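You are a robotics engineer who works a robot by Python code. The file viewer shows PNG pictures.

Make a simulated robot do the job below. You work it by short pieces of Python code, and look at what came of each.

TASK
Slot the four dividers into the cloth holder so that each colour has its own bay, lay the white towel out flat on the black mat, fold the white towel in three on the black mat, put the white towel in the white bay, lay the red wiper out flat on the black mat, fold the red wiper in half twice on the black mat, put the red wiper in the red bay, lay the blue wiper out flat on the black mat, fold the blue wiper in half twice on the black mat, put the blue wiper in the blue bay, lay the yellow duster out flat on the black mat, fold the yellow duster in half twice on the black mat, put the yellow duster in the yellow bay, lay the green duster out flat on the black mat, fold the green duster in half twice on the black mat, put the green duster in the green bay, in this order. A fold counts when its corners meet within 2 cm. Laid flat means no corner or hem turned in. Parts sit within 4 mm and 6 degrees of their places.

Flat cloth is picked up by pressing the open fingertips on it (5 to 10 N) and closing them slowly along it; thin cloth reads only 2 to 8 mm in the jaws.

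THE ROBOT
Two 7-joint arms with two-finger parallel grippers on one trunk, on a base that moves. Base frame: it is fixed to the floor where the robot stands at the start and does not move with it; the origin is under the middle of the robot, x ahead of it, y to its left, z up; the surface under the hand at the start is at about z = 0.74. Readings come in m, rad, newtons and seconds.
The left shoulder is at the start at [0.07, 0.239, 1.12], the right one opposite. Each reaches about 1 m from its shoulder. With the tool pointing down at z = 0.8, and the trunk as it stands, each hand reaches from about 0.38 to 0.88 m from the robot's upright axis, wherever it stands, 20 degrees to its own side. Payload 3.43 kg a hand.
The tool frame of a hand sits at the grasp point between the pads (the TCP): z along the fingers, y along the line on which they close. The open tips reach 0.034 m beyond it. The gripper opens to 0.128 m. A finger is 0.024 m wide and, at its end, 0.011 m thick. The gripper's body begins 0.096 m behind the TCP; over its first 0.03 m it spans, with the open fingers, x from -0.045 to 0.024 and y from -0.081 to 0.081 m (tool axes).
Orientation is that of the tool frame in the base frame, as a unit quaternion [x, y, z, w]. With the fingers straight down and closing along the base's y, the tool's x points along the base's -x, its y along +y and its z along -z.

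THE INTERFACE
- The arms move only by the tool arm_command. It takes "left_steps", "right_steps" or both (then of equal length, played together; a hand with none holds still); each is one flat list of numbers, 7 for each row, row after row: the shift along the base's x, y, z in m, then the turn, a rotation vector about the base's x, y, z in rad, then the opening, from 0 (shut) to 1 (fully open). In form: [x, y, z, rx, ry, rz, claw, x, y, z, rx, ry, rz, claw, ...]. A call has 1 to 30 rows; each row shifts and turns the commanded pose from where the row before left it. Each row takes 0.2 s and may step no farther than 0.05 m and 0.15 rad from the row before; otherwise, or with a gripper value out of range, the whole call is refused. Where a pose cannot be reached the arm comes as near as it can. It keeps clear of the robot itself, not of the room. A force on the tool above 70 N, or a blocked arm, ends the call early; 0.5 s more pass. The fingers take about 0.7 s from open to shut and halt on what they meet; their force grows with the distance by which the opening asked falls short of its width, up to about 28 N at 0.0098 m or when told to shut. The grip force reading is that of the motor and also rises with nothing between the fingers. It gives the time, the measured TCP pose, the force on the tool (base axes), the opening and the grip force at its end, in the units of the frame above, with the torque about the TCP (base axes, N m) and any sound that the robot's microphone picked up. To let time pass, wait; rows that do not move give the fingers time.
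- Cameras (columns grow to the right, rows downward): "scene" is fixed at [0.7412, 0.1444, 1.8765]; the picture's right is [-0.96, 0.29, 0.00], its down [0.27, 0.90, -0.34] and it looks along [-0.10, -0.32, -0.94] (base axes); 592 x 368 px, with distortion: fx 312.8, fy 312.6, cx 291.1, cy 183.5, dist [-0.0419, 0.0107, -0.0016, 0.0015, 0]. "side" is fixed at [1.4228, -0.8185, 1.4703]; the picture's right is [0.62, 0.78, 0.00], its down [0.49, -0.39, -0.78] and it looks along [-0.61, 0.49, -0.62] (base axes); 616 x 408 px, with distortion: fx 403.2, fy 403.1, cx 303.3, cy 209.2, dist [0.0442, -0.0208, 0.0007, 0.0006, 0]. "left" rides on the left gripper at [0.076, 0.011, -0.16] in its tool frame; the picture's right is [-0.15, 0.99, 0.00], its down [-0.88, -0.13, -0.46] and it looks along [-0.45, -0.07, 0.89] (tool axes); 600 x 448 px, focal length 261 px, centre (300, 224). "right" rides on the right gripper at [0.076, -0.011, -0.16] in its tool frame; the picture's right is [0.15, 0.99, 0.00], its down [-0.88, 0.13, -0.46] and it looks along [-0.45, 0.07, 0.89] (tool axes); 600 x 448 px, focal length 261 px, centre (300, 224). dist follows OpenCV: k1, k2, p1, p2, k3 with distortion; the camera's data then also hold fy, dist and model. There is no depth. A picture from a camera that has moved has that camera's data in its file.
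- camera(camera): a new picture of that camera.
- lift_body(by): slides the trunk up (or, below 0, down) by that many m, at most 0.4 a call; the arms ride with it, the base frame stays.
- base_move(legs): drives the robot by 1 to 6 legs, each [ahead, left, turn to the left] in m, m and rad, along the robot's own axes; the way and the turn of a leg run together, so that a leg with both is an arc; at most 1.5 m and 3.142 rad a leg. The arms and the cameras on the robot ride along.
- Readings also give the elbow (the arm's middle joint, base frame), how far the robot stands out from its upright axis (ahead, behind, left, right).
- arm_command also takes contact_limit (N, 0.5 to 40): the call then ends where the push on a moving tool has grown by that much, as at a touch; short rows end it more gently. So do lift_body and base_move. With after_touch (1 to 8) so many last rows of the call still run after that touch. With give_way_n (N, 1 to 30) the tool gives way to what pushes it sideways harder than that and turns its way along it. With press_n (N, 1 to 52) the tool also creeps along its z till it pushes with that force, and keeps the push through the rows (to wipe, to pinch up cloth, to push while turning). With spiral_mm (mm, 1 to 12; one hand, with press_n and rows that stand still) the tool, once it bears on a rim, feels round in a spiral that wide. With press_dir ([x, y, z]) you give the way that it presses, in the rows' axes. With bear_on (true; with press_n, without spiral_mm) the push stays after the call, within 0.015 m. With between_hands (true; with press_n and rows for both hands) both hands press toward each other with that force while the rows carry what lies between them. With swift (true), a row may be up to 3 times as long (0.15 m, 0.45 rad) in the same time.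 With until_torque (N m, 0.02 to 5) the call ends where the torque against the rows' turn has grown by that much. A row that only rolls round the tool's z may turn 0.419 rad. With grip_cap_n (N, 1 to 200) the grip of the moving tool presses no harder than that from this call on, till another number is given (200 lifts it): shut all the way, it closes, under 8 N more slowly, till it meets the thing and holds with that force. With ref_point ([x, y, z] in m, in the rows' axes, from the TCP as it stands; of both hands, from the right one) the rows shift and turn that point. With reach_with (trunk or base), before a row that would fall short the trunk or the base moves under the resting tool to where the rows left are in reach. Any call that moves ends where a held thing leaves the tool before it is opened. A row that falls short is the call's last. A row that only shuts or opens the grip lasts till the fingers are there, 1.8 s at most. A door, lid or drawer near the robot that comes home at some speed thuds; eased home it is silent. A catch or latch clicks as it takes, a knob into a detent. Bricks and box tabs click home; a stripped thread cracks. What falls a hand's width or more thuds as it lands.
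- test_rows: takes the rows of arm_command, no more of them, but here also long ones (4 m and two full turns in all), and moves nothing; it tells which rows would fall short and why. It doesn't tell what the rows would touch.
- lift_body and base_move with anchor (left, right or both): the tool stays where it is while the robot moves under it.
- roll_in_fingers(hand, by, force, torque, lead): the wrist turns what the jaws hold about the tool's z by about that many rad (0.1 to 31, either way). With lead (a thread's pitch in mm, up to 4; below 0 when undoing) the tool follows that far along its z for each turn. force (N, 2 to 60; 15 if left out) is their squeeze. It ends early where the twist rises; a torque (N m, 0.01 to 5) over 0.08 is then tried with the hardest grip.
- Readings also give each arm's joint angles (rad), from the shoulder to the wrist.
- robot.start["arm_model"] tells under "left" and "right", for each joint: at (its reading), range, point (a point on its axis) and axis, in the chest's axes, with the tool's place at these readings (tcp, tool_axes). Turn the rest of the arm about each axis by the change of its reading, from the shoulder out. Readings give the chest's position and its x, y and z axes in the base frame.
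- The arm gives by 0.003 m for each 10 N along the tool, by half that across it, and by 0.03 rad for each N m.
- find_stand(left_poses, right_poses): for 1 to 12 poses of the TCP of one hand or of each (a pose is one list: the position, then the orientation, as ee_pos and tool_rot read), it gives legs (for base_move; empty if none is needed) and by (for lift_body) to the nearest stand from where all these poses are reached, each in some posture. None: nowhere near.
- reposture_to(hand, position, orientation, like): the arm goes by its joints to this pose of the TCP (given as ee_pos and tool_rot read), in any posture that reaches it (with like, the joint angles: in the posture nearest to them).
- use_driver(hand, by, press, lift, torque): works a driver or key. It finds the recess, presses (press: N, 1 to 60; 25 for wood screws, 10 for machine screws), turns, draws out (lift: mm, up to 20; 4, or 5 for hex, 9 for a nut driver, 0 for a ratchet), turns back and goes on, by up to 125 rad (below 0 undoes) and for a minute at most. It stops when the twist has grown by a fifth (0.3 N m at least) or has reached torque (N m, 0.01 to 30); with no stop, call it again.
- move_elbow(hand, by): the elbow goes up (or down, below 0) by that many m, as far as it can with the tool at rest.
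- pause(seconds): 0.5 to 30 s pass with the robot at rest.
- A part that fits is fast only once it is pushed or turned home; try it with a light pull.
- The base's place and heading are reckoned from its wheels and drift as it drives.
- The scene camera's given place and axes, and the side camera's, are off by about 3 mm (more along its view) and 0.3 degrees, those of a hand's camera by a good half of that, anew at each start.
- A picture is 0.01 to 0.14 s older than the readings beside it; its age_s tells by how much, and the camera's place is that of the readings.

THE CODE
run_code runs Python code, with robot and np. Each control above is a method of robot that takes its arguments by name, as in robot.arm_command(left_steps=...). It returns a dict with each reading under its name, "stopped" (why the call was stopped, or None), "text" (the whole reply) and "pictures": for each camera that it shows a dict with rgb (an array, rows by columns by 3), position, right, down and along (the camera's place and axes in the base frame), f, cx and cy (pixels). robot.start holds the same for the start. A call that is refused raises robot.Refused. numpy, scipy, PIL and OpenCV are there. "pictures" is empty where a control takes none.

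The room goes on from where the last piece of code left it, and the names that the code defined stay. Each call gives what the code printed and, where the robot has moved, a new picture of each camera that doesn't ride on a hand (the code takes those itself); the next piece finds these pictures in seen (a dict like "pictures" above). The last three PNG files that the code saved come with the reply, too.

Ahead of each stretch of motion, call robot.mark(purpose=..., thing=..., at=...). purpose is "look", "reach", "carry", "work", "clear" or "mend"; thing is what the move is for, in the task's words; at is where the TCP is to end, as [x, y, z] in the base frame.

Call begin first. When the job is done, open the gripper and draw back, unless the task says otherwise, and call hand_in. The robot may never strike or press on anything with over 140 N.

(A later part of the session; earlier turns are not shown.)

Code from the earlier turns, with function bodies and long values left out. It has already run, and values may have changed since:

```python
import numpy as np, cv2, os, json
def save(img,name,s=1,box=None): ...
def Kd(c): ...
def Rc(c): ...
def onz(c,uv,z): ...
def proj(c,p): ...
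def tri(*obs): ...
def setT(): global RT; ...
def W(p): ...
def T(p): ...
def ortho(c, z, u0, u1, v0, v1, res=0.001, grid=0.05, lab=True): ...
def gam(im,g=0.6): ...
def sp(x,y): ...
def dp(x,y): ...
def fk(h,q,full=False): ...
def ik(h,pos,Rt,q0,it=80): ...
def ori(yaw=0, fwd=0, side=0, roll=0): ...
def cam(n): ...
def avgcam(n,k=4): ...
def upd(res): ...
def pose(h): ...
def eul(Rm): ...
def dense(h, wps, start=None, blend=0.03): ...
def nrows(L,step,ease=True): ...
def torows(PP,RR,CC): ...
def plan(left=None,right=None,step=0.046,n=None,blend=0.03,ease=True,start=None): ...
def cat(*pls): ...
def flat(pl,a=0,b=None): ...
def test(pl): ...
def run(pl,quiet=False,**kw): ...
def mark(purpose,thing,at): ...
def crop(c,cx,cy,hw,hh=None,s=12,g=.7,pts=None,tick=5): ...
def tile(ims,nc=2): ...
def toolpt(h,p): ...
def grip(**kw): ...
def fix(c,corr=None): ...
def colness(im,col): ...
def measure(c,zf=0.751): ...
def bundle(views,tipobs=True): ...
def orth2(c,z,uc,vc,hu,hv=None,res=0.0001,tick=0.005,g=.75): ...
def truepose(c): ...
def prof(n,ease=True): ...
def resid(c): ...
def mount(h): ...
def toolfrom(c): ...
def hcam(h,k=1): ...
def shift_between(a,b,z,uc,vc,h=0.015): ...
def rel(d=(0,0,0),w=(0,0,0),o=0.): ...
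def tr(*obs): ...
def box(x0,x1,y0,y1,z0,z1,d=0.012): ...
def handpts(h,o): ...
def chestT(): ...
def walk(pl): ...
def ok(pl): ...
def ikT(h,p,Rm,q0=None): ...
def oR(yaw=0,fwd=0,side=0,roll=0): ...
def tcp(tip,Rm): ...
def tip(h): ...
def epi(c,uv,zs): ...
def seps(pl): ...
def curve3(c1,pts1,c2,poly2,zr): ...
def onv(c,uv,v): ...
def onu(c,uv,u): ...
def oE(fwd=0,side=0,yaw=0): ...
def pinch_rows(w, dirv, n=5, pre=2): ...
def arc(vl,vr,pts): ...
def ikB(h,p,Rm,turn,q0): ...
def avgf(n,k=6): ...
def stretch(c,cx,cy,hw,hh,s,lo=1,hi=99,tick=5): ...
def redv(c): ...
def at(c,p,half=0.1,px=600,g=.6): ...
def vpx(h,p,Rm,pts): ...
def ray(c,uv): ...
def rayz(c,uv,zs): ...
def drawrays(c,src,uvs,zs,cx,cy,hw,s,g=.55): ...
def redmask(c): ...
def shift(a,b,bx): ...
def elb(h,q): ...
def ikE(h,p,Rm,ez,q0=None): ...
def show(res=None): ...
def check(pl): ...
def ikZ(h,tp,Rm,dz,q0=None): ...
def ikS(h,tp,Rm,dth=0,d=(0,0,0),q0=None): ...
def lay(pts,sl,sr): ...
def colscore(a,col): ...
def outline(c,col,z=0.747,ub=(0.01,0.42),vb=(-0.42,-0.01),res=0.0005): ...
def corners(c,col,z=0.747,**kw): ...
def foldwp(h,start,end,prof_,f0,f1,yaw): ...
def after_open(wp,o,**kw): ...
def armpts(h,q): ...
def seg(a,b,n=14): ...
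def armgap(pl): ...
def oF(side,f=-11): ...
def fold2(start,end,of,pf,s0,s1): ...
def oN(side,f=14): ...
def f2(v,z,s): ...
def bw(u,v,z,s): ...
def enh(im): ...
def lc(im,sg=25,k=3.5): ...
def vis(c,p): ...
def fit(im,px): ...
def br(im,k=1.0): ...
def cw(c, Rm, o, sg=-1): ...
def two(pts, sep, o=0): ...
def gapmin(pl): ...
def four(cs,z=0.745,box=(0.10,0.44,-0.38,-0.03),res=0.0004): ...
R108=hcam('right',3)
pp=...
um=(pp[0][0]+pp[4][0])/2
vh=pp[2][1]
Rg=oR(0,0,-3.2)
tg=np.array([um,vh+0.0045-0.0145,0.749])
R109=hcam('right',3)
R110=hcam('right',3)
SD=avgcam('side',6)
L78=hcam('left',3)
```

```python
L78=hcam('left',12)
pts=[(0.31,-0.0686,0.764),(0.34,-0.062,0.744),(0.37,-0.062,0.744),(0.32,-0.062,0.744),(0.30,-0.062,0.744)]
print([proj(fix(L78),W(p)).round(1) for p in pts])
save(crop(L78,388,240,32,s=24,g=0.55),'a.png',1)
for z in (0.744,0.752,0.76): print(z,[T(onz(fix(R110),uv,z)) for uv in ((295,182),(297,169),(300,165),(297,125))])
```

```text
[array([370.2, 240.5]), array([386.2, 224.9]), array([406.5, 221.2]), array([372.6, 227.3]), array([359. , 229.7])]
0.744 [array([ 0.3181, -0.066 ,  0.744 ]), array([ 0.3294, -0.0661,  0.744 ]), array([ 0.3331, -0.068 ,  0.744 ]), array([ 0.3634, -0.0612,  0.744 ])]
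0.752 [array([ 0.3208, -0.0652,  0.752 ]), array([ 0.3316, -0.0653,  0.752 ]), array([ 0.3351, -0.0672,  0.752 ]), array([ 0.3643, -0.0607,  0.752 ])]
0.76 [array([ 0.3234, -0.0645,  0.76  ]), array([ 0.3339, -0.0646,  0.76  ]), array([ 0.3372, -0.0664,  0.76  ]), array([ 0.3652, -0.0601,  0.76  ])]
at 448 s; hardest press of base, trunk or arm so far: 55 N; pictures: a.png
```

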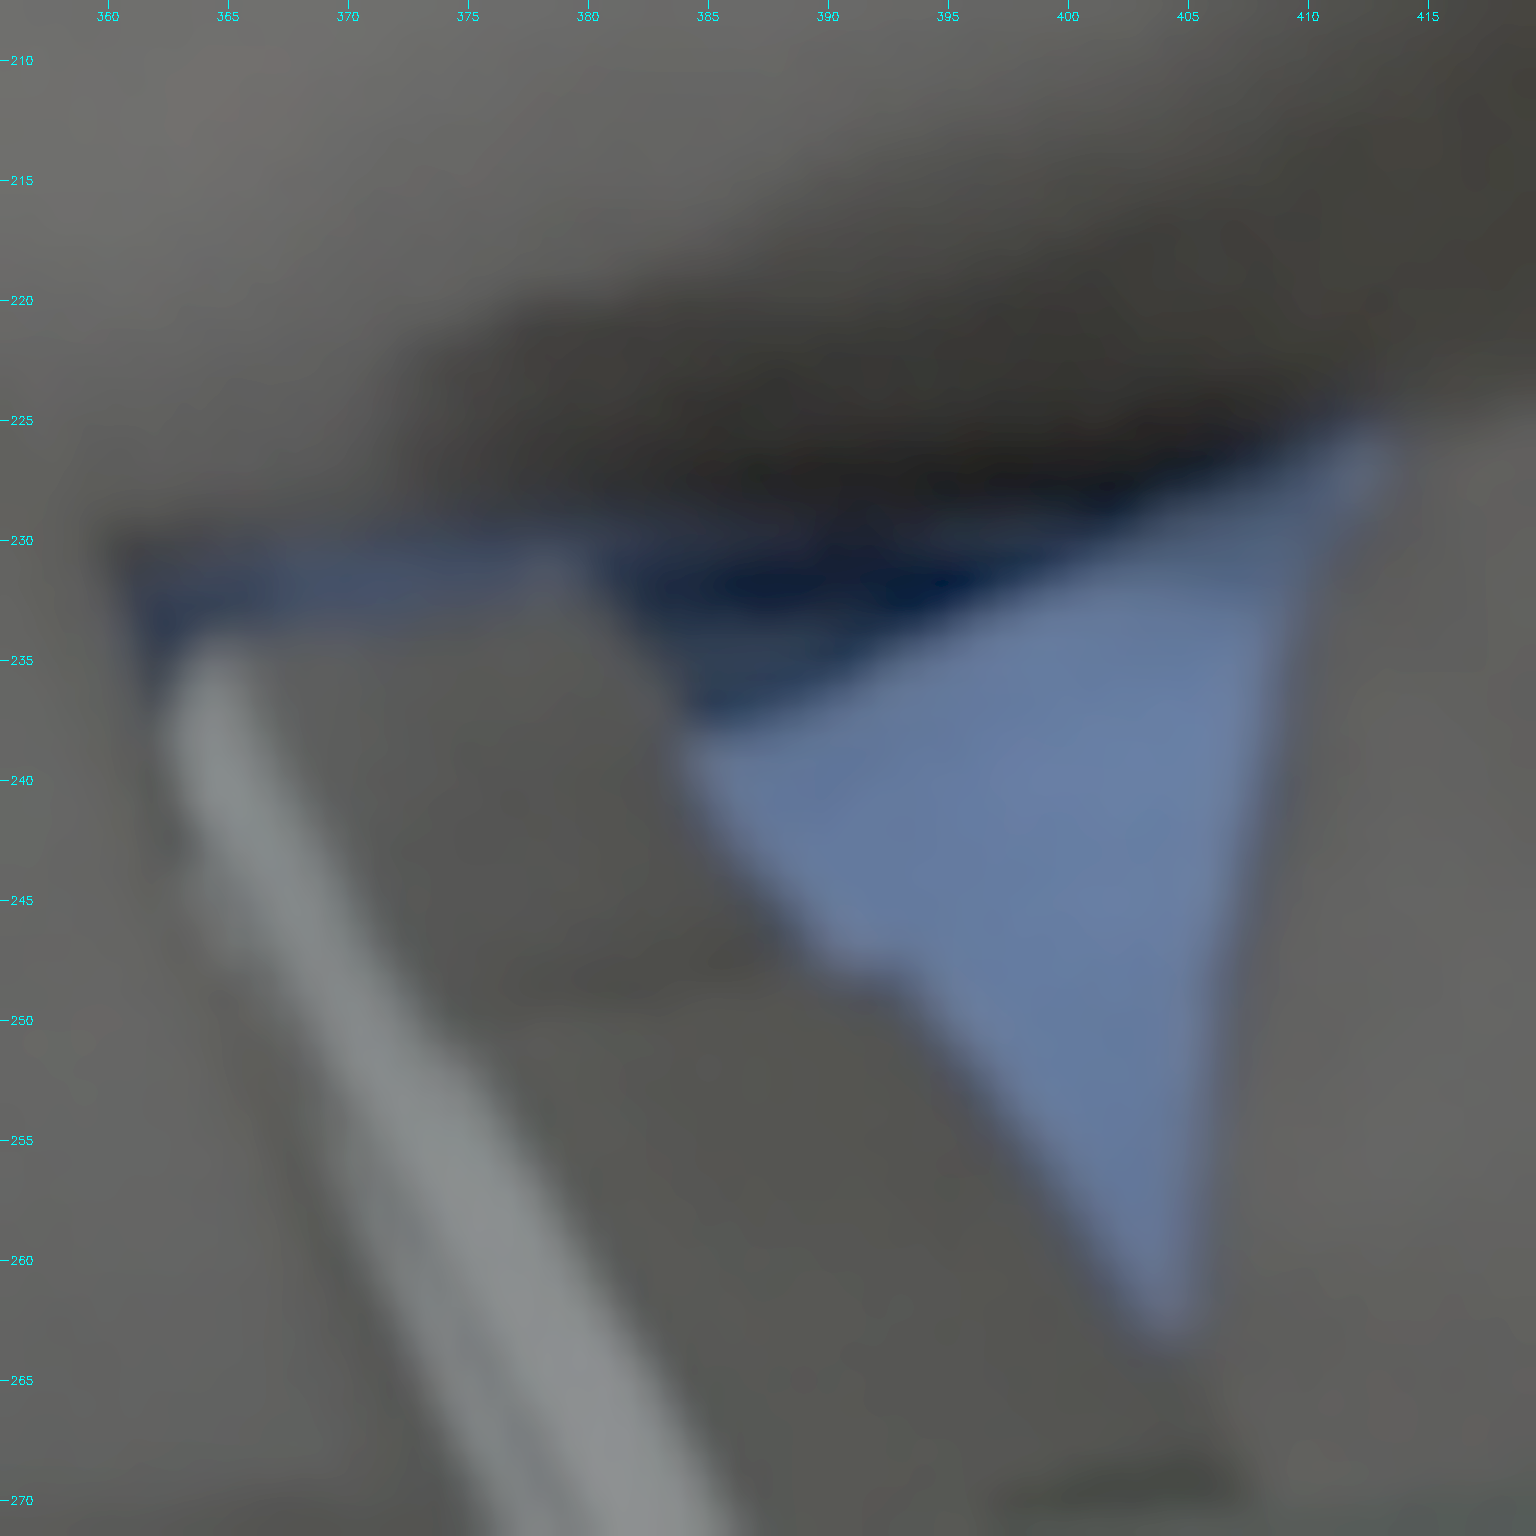

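```python
Rg=oR(0,0,-3)
pl=plan(right=[(tcp((0.3105,-0.069,0.750),Rg),Rg,0),(tcp((0.311,-0.088,0.748),Rg),Rg,0)],n=7,blend=0.004)
mark('mend','blue wiper',(0.311,-0.086,0.782))
run(pl); print(tip('right'))
R111=hcam('right',3); L79=hcam('left',6); SD=avgcam('side',6)
save(R111['rgb'],'a.png',2); save(crop(L79,388,240,32,s=16,g=0.55),'b.png',1); save(at(SD,(0.31,-0.18,0.75),0.13,800),'c.png',1)
```

```text
t 450.0 stopped None
left [0.2169 0.0755 0.8936] ZYX [-90.26  -7.8    4.88] F [ 0.6 -0.   0.3] M [-0.02 -0.03  0.02] open 0.0266 gf 0.0 q [ 1.69  1.1  -1.64  2.1   1.63 -1.42 -0.56]
right [ 0.3105 -0.083   0.7861] ZYX [-179.53    0.29    2.6 ] F [ 0.8  4.4 11. ] M [ 0.19 -0.03  0.04] open 0.0018 gf 27.8 q [ 1.55 -0.14 -1.78  1.14 -1.52  1.42  1.27]
  >> right joints allow a turn about the tool's z of: [1.745, -4.189]
  >> hardest press of base, trunk or arm so far: 55 N
  >> stops so far: 1
elbows [-0.016  0.37   1.124] [ 0.179 -0.383  1.086]
[ 0.3107 -0.0846  0.7521]
at 450 s; hardest press of base, trunk or arm so far: 55 N; pictures: scene, side, a.png, b.png, c.png
```

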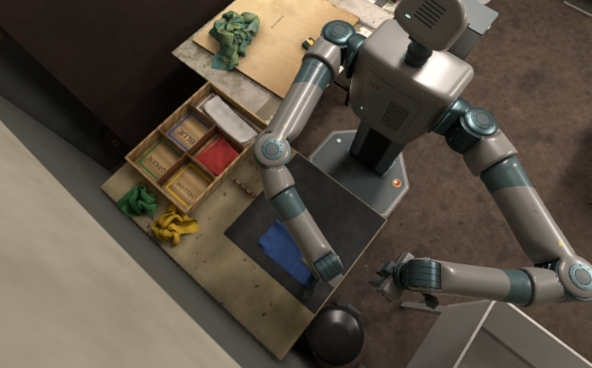

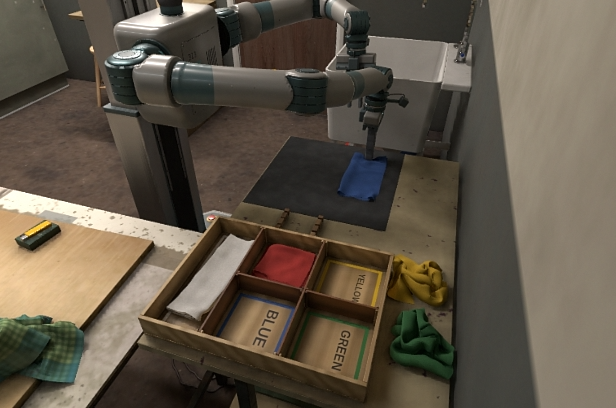

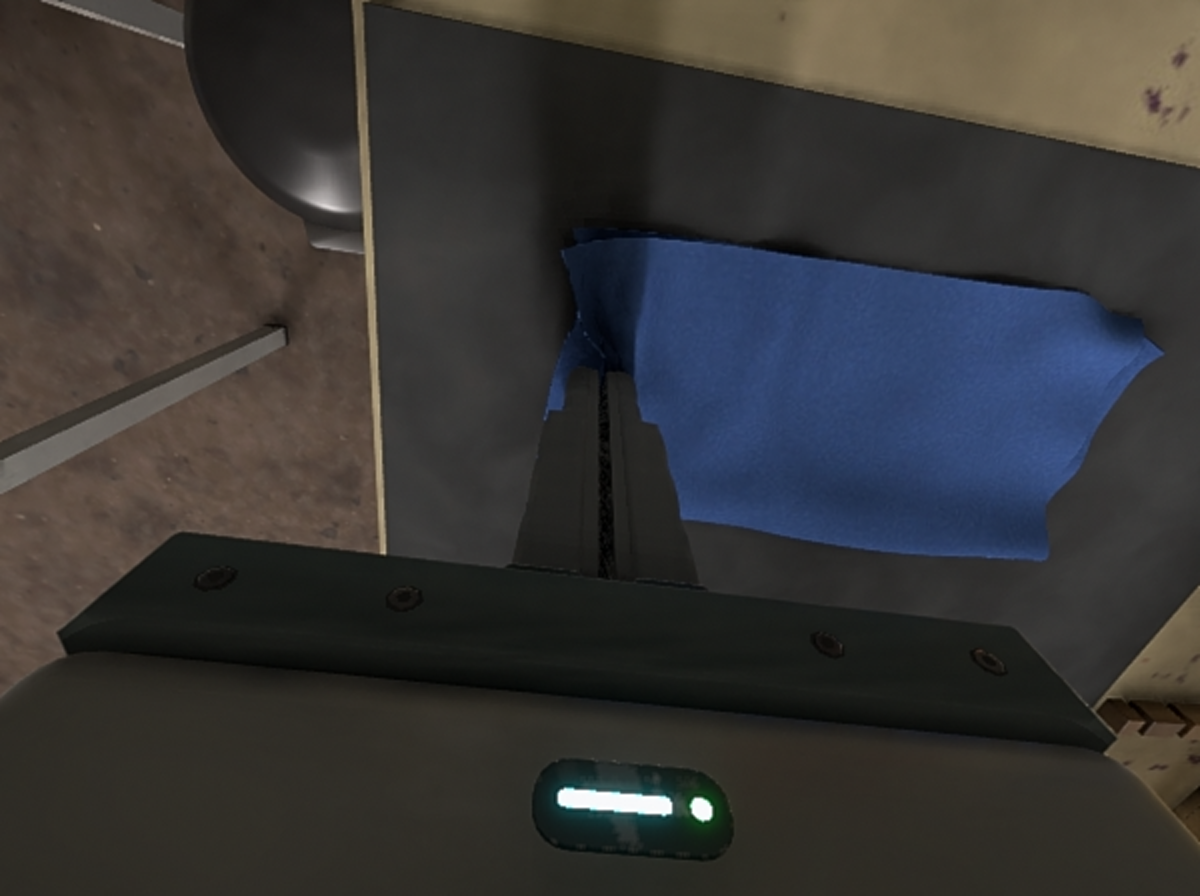

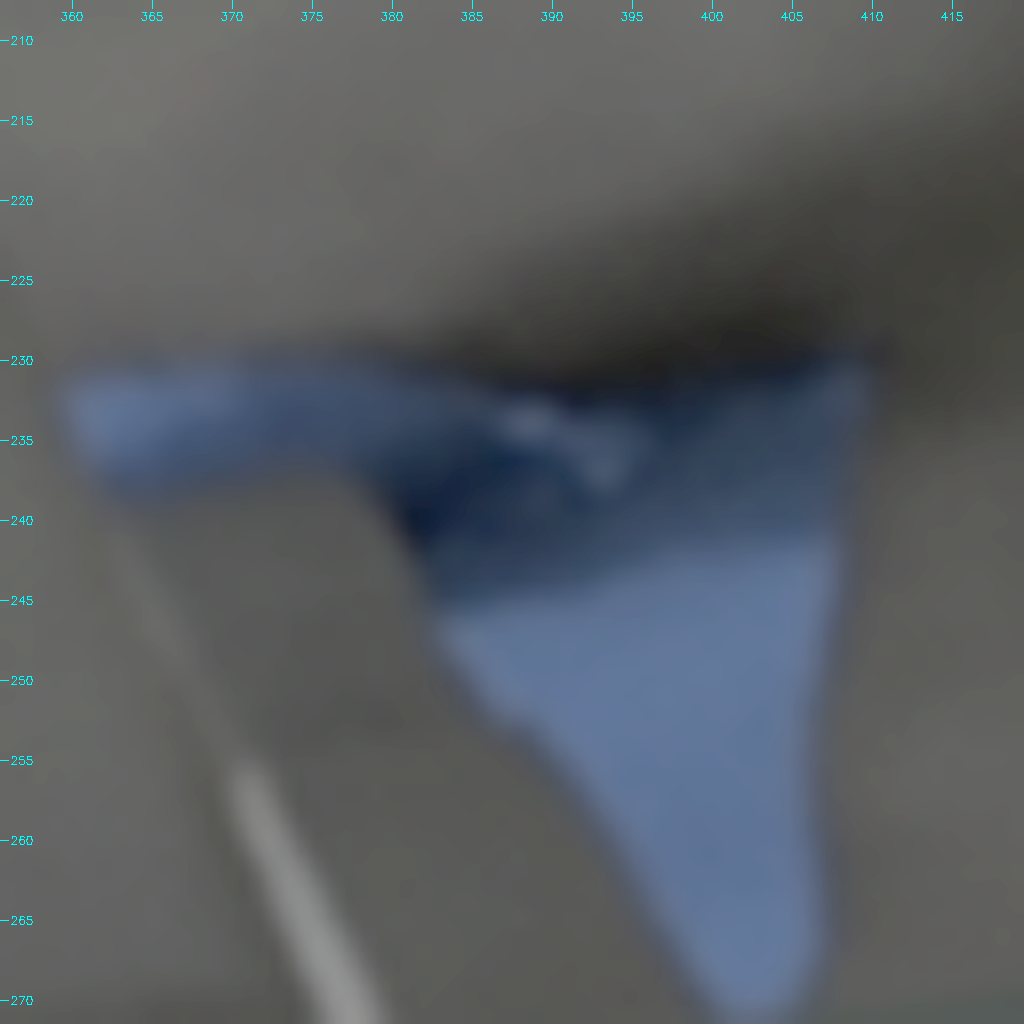

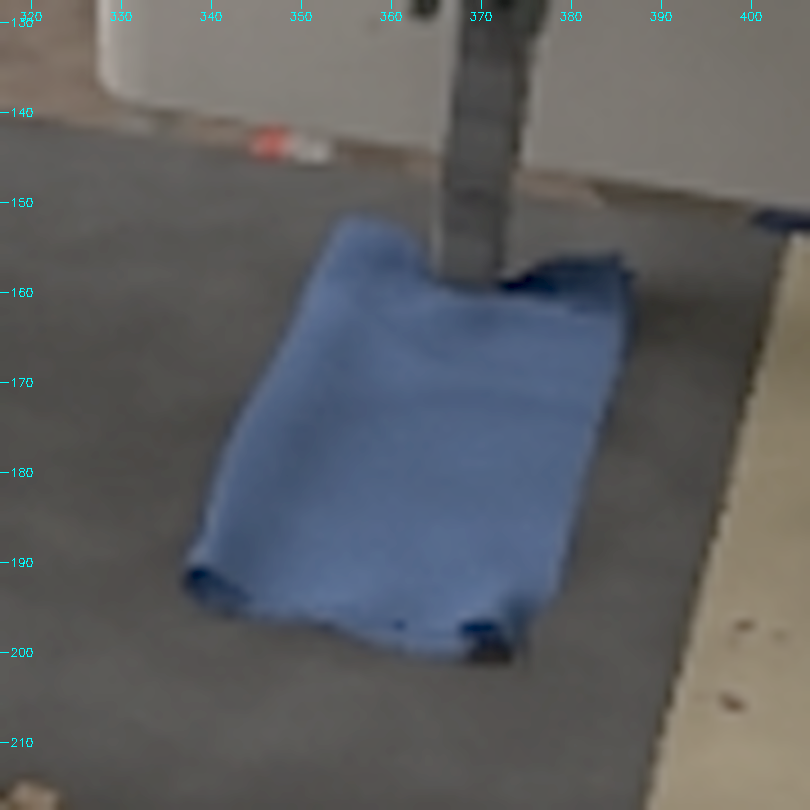

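```python
rows=[rel((0,0.003,0.004),o=0.008),rel((0,0.005,0.002),o=0.018),rel((0,0.003,0.004),o=0.026),rel((0,-0.001,0.008),o=0.028),rel((0,-0.002,0.008),o=0.028)]
mark('mend','blue wiper',(0.311,-0.076,0.808))
run({'right':rows}); print(tip('right'))
R112=hcam('right',3); L80=hcam('left',6); SD=avgcam('side',6)
save(R112['rgb'],'a.png',2); save(np.hstack([crop(R112,300,180,75,s=6),crop(R112,540,205,75,s=6)[:, :800]]),'b.png',1); save(np.hstack([crop(L80,388,240,32,s=13,g=0.55)[:800,:800],at(SD,(0.31,-0.18,0.75),0.13,800)[:800,:800]]),'c.png',1)
```

```text
t 452.3 stopped None
left [0.2175 0.0757 0.8942] ZYX [-90.26  -7.8    4.88] F [ 0.  -0.4  0.2] M [-0.01  0.02  0.  ] open 0.0266 gf 0.1 q [ 1.67  1.1  -1.63  2.11  1.62 -1.41 -0.56]
right [ 0.3117 -0.08    0.8055] ZYX [-179.53    0.26    3.08] F [-0.5  0.6  0.6] M [-0.02  0.01  0.  ] open 0.0273 gf 0.1 q [ 1.57 -0.16 -1.77  1.12 -1.51  1.44  1.27]
  >> right joints allow a turn about the tool's z of: [1.745, -4.189]
  >> hardest press of base, trunk or arm so far: 55 N
  >> stops so far: 1
elbows [-0.015  0.373  1.131] [ 0.175 -0.375  1.101]
[ 0.3118 -0.0818  0.7715]
at 452 s; hardest press of base, trunk or arm so far: 55 N; pictures: scene, side, a.png, b.png, c.png
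```

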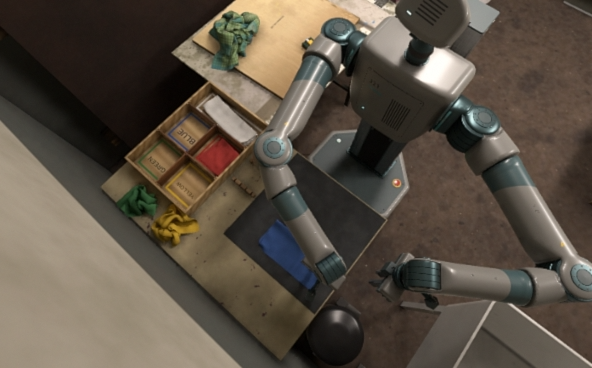

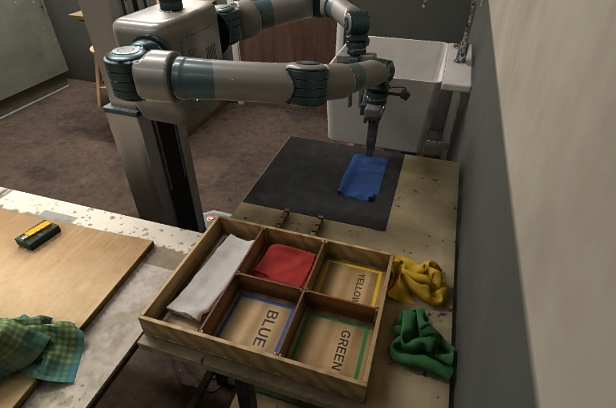

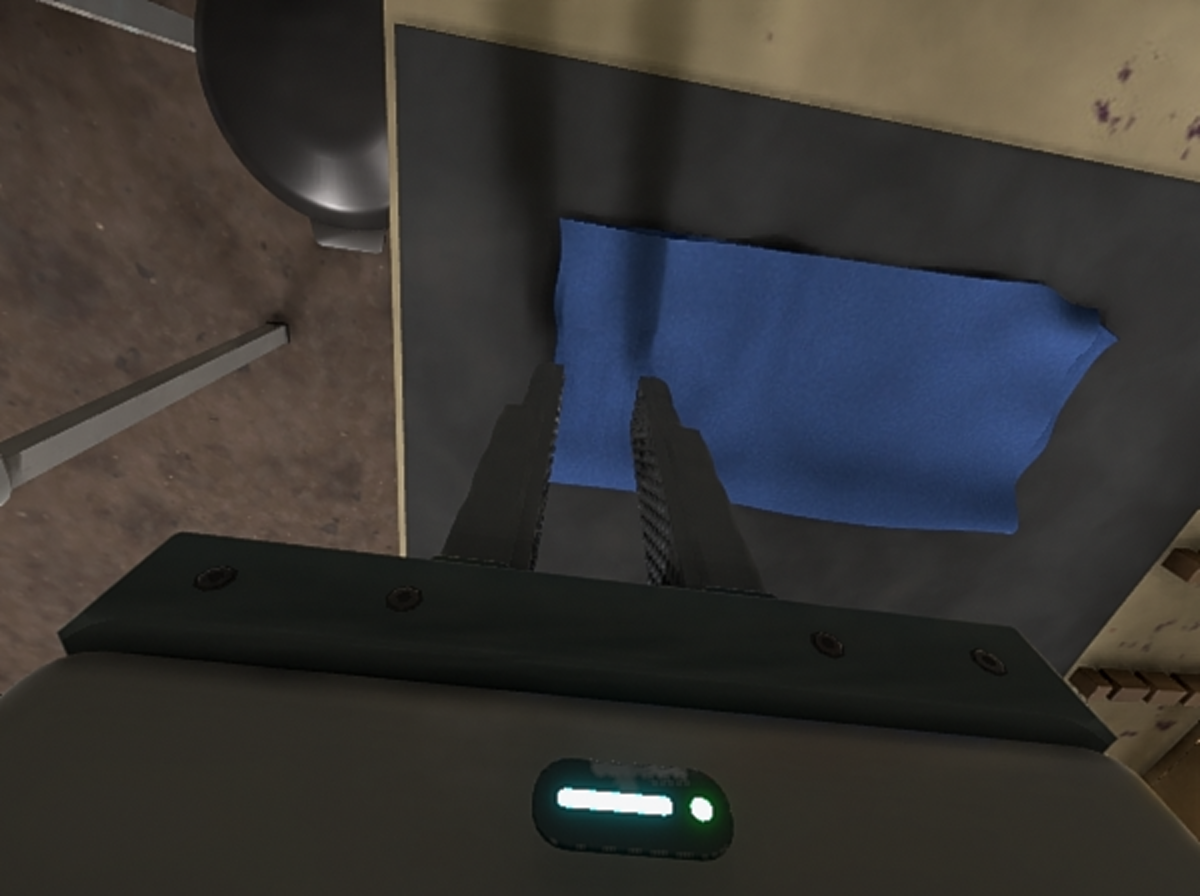

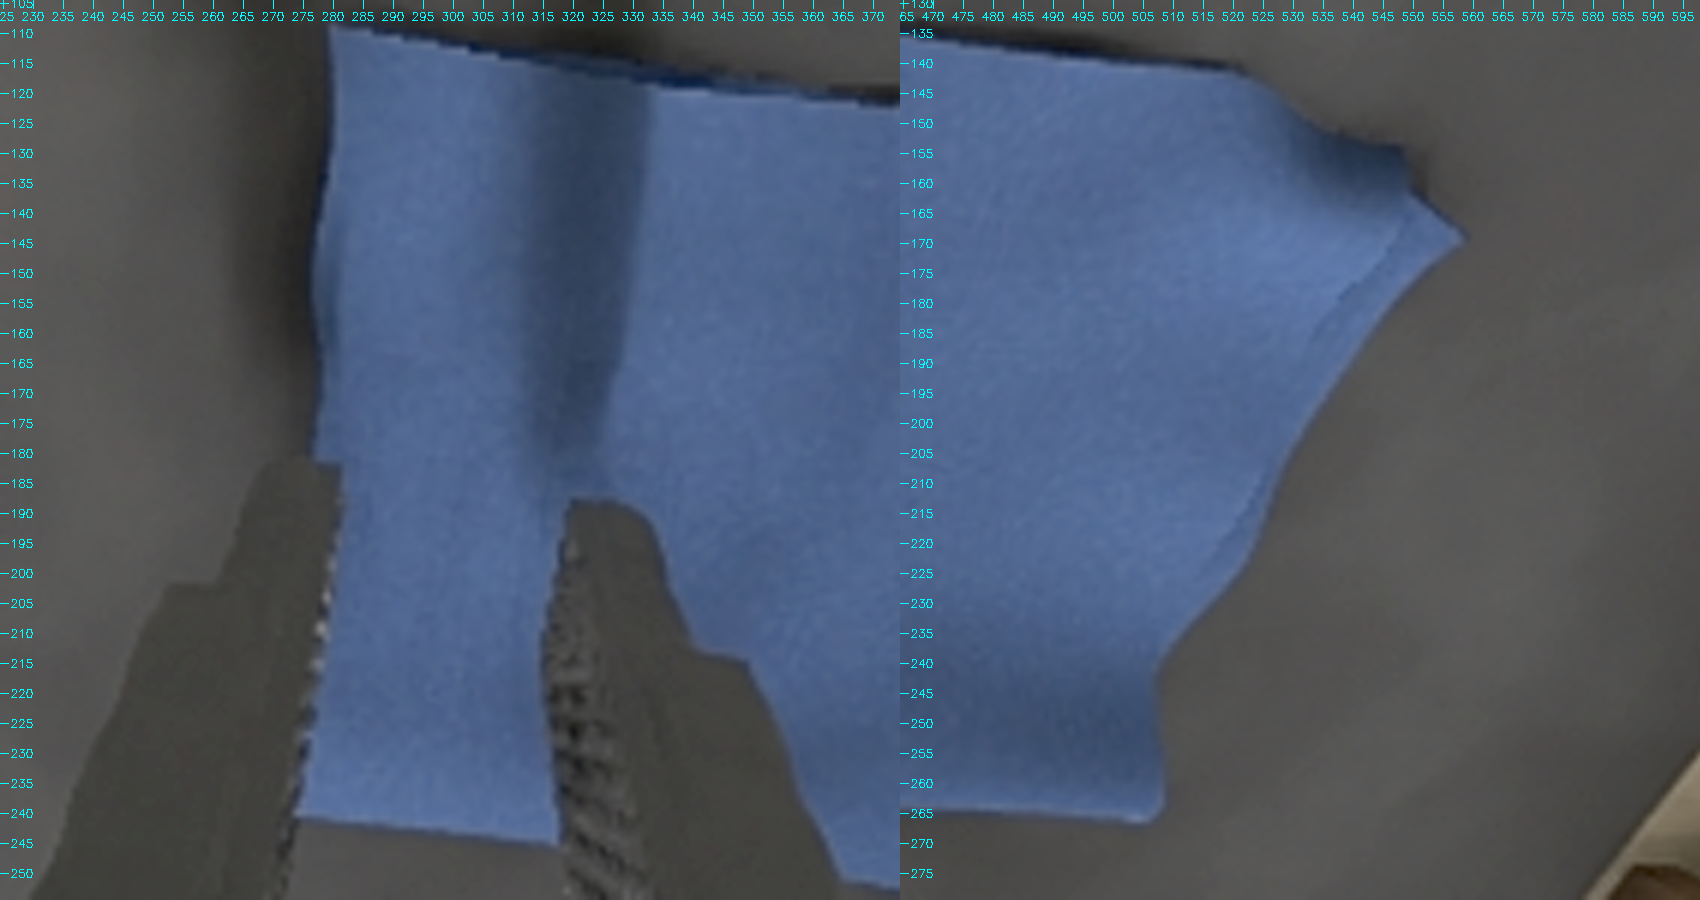

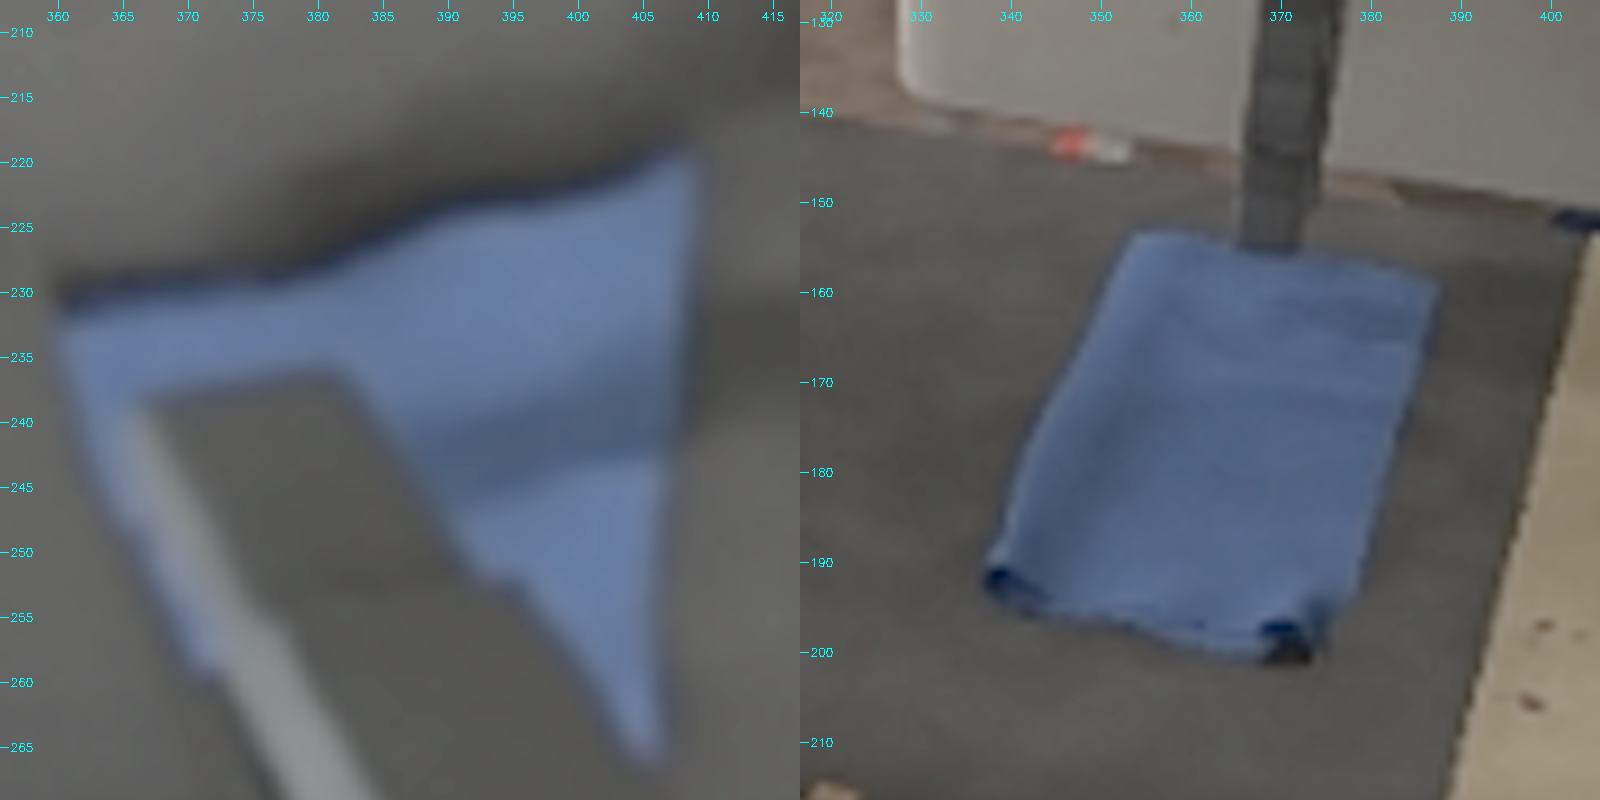

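```python
print([T(onz(fix(R112),uv,z)) for uv,z in (((548,154),0.749),((559,169),0.753),((522,222),0.747),((530,203),0.746),((507,245),0.748),((507,266),0.752),((279.5,108.5),0.748),((274,240.5),0.75))])
Rg=oR(0,0,3)
wr=[(tcp((0.312,-0.17,0.795),oR(0,0,0)),oR(0,0,0),0.024),(tcp((0.31,-0.285,0.79),Rg),Rg,0.022),(tcp((0.31,-0.300,0.772),Rg),Rg,0.022)]
wl=[(tcp((0.14,0.09,0.88),oE(8,-8,0)),oE(8,-8,0),0.027)]
pl=plan(left=wl,right=wr,step=0.042)
if ok(pl):
    mark('reach','blue wiper',(0.31,-0.302,0.806))
    run(pl)
R113=hcam('right',3); save(R113['rgb'],'a.png',2); save(crop(R113,300,185,80,s=9),'b.png',1)
```

```text
[array([ 0.3727, -0.2931,  0.749 ]), array([ 0.3624, -0.3071,  0.753 ]), array([ 0.3067, -0.3096,  0.747 ]), array([ 0.3267, -0.3071,  0.746 ]), array([ 0.2798, -0.3074,  0.748 ]), array([ 0.2568, -0.3172,  0.752 ]), array([ 0.3728, -0.0579,  0.748 ]), array([ 0.2572, -0.0668,  0.75  ])]
hands apart (0.044, 0) max u {'left': 0.292, 'right': 0.412} body z {'left': 0.978, 'right': 0.897} finger z {'left': 0.857, 'right': 0.77}
 | left elbow z>=1.13 margin (0.16, 4) q [ 1.71  1.28 -1.61  2.35  1.61 -1.42 -0.5 ] | right elbow z>=1.10 margin (0.24, 2) q [ 1.58  0.41 -1.77  1.62 -1.55  1.33  1.21]
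rows 8 | every row is in reach
t 454.7 stopped None
left [0.1335 0.0948 0.9128] ZYX [-91.53  -7.87   8.32] F [-0.2  0.6 -0.1] M [ 0.04 -0.01 -0.02] open 0.0266 gf 0.2 q [ 1.69  1.29 -1.58  2.37  1.6  -1.43 -0.5 ]
right [ 0.3092 -0.301   0.8071] ZYX [179.84   0.16  -2.94] F [-0.4 -0.3 -0.2] M [-0.02  0.    0.02] open 0.0221 gf 0.0 q [ 1.58  0.41 -1.75  1.64 -1.57  1.34  1.23]
  >> left joints allow a turn about the tool's z of: [2.443, -3.491]
  >> right joints allow a turn about the tool's z of: [1.745, -4.189]
  >> hardest press of base, trunk or arm so far: 55 N
  >> stops so far: 1
elbows [-0.089  0.411  1.126] [ 0.163 -0.616  1.106]
at 455 s; hardest press of base, trunk or arm so far: 55 N; pictures: scene, side, a.png, b.png
```

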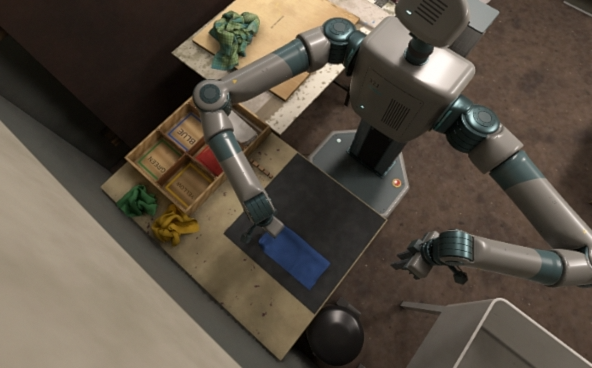

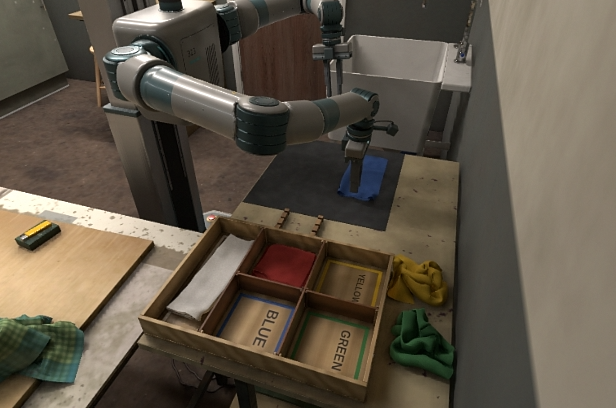

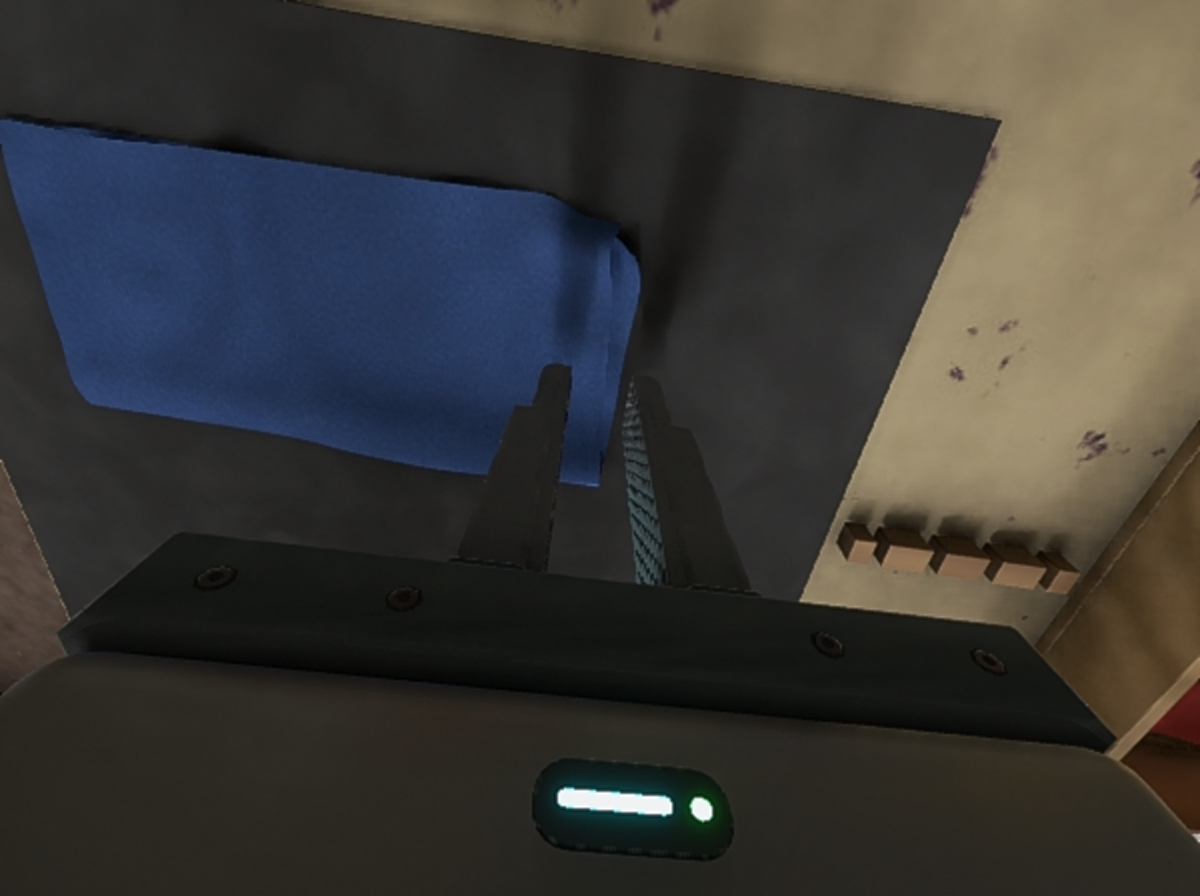

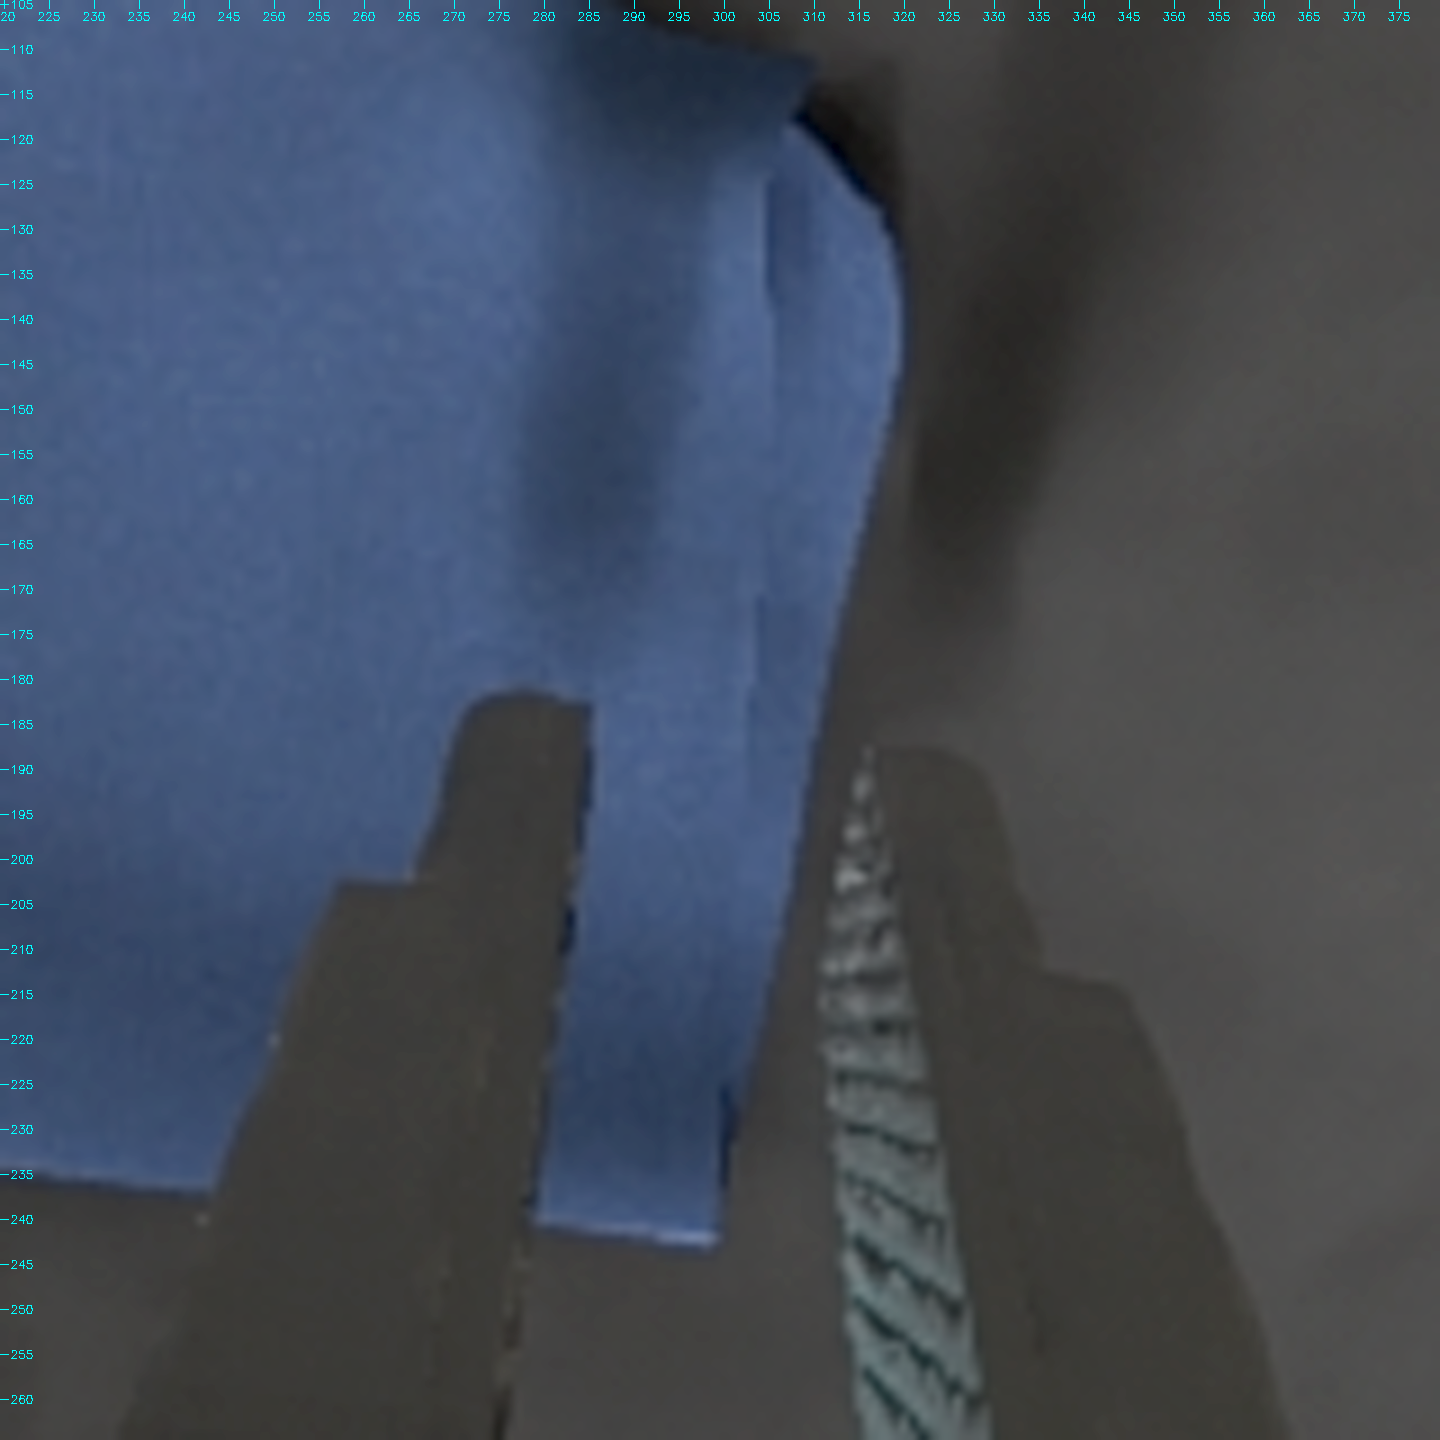

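```python
print('bottom',[T(onz(fix(R113),uv,0.745)) for uv in ((319.5,145),(314.5,165),(311,183),(308,200),(304.5,217))])
print('top',[T(onz(fix(R113),uv,0.747)) for uv in ((305,135),(304.5,165),(303,183),(302,195))])
print('top corner',tr((R112,(548,154)),(R113,(310,111))),'bottom corner',tr((R112,(559,169)),(R113,(317,128))),'crease end',tr((R112,(507,266)),(R113,(299.5,242.5))))
```

```text
bottom [array([ 0.3461, -0.3089,  0.745 ]), array([ 0.329 , -0.3077,  0.745 ]), array([ 0.3127, -0.3075,  0.745 ]), array([ 0.2963, -0.3075,  0.745 ]), array([ 0.2788, -0.307 ,  0.745 ])]
top [array([ 0.3523, -0.2958,  0.747 ]), array([ 0.3281, -0.2993,  0.747 ]), array([ 0.3121, -0.3004,  0.747 ]), array([ 0.3009, -0.3013,  0.747 ])]
top corner (array([ 0.3715, -0.2969,  0.7456]), [1.31, 1.42]) bottom corner (array([ 0.3614, -0.3042,  0.7556]), [1.69, 1.85]) crease end (array([ 0.2616, -0.3058,  0.7619]), [1.07, 1.19])
at 455 s; hardest press of base, trunk or arm so far: 55 N; pictures: none, as the robot has not moved
```

```python
Rg=oR(0,0,3.5)
tg=np.array([0.314,-0.3002,0.747])
mark('reach','blue wiper',(0.314,-0.302,0.778))
run(plan(right=[(tcp(tg,Rg),Rg,0.022)],n=4),quiet=True)
r=run({'right':[rel(o=0.022)]*4},press_n=7); print(tip('right'))
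R114=hcam('right',3); save(crop(R114,300,195,45,s=10),'b.png',1)
```

```text
t 457.1 stopped None
left [0.1334 0.0952 0.9125] ZYX [-91.39  -8.04   8.26] F [-0.1  0.1  0. ] M [-0.01 -0.02 -0.04] open 0.0266 gf 0.1 q [ 1.69  1.29 -1.58  2.37  1.6  -1.43 -0.5 ]
right [ 0.3137 -0.3022  0.7778] ZYX [180.    -0.25  -3.55] F [-1.5 -1.7  9.2] M [-0.22  0.   -0.05] open 0.0221 gf 0.1 q [ 1.53  0.4  -1.76  1.6  -1.59  1.31  1.2 ]
  >> right joints allow a turn about the tool's z of: [1.745, -4.189]
  >> hardest press of base, trunk or arm so far: 55 N
  >> stops so far: 1
elbows [-0.09   0.407  1.124] [ 0.16  -0.615  1.084]
[ 0.3135 -0.3001  0.7439]
at 457 s; hardest press of base, trunk or arm so far: 55 N; pictures: scene, side, b.png
```

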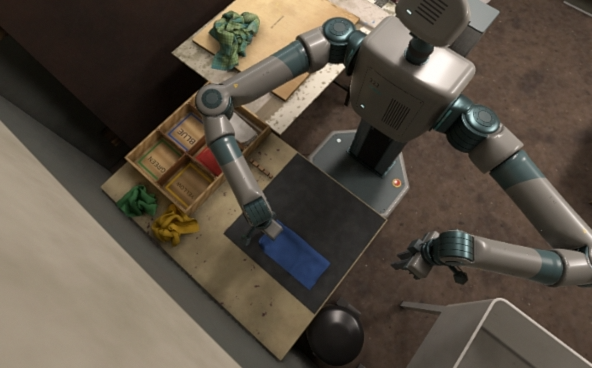

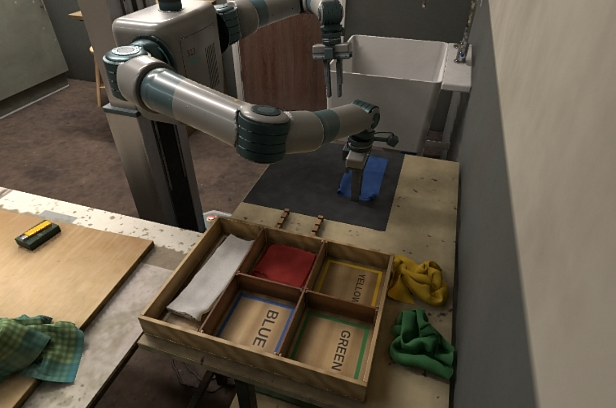

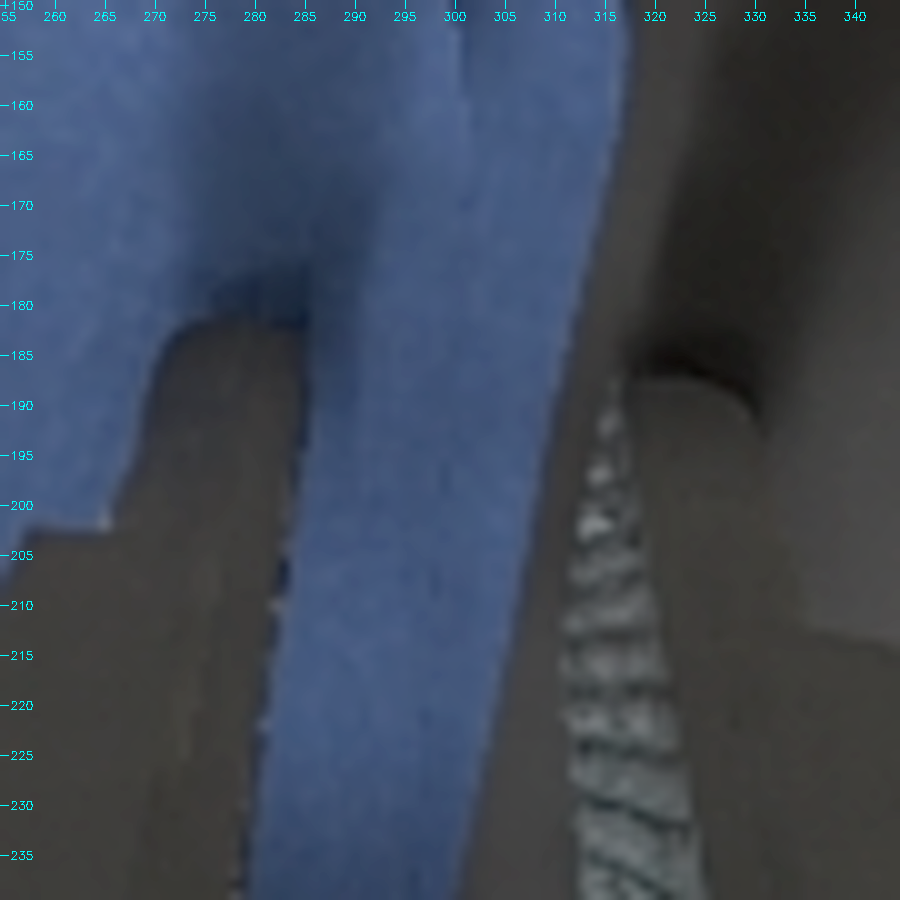

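```python
r=run({'right':pinch_rows(0.022,(0,1,0),n=5,pre=0)},press_n=7)
R115=hcam('right',2)
mark('work','blue wiper',(0.3135,-0.293,0.795))
r=run({'right':[rel((0,0.0,0.002),o=0)]*3+[rel((0,0.0005,0.005),o=0)]*3}); print(tip('right'))
R116=hcam('right',3); SD=avgcam('side',8)
save(np.hstack([crop(R115,300,175,65,s=6),crop(R116,300,175,65,s=6)]),'a.png',1); save(at(SD,(0.31,-0.27,0.75),0.09,800),'b.png',1)
```

```text
t 463.5 stopped None
left [0.1336 0.0951 0.9128] ZYX [-91.39  -8.04   8.26] F [-0.5 -0.2 -0.6] M [-0.01  0.03  0.  ] open 0.0266 gf 0.0 q [ 1.69  1.3  -1.58  2.37  1.6  -1.43 -0.5 ]
right [ 0.3135 -0.2946  0.7772] ZYX [179.86  -0.43  -3.36] F [-0.9 -5.   6.7] M [-0.16  0.01 -0.03] open 0.0037 gf 3.0 q [ 1.53  0.38 -1.76  1.59 -1.59  1.31  1.21]
  >> right joints allow a turn about the tool's z of: [1.745, -4.189]
  >> hardest press of base, trunk or arm so far: 55 N
  >> stops so far: 1
elbows [-0.09   0.407  1.124] [ 0.166 -0.606  1.086]
t 465.1 stopped None
left [0.1338 0.0942 0.9116] ZYX [-91.39  -8.04   8.26] F [0.1 0.4 0.1] M [ 0.04 -0.03  0.  ] open 0.0266 gf 0.0 q [ 1.69  1.3  -1.58  2.37  1.61 -1.43 -0.5 ]
right [ 0.3145 -0.292   0.797 ] ZYX [179.85  -0.11  -3.62] F [-1.8  0.1 -0.3] M [0.02 0.03 0.01] open 0.0012 gf 29.1 q [ 1.55  0.39 -1.74  1.61 -1.57  1.33  1.22]
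  >> right joints allow a turn about the tool's z of: [1.745, -4.189]
  >> hardest press of base, trunk or arm so far: 55 N
  >> stops so far: 1
elbows [-0.09   0.407  1.124] [ 0.166 -0.611  1.097]
[ 0.3144 -0.2899  0.7631]
at 466 s; hardest press of base, trunk or arm so far: 55 N; pictures: scene, side, a.png, b.png
```

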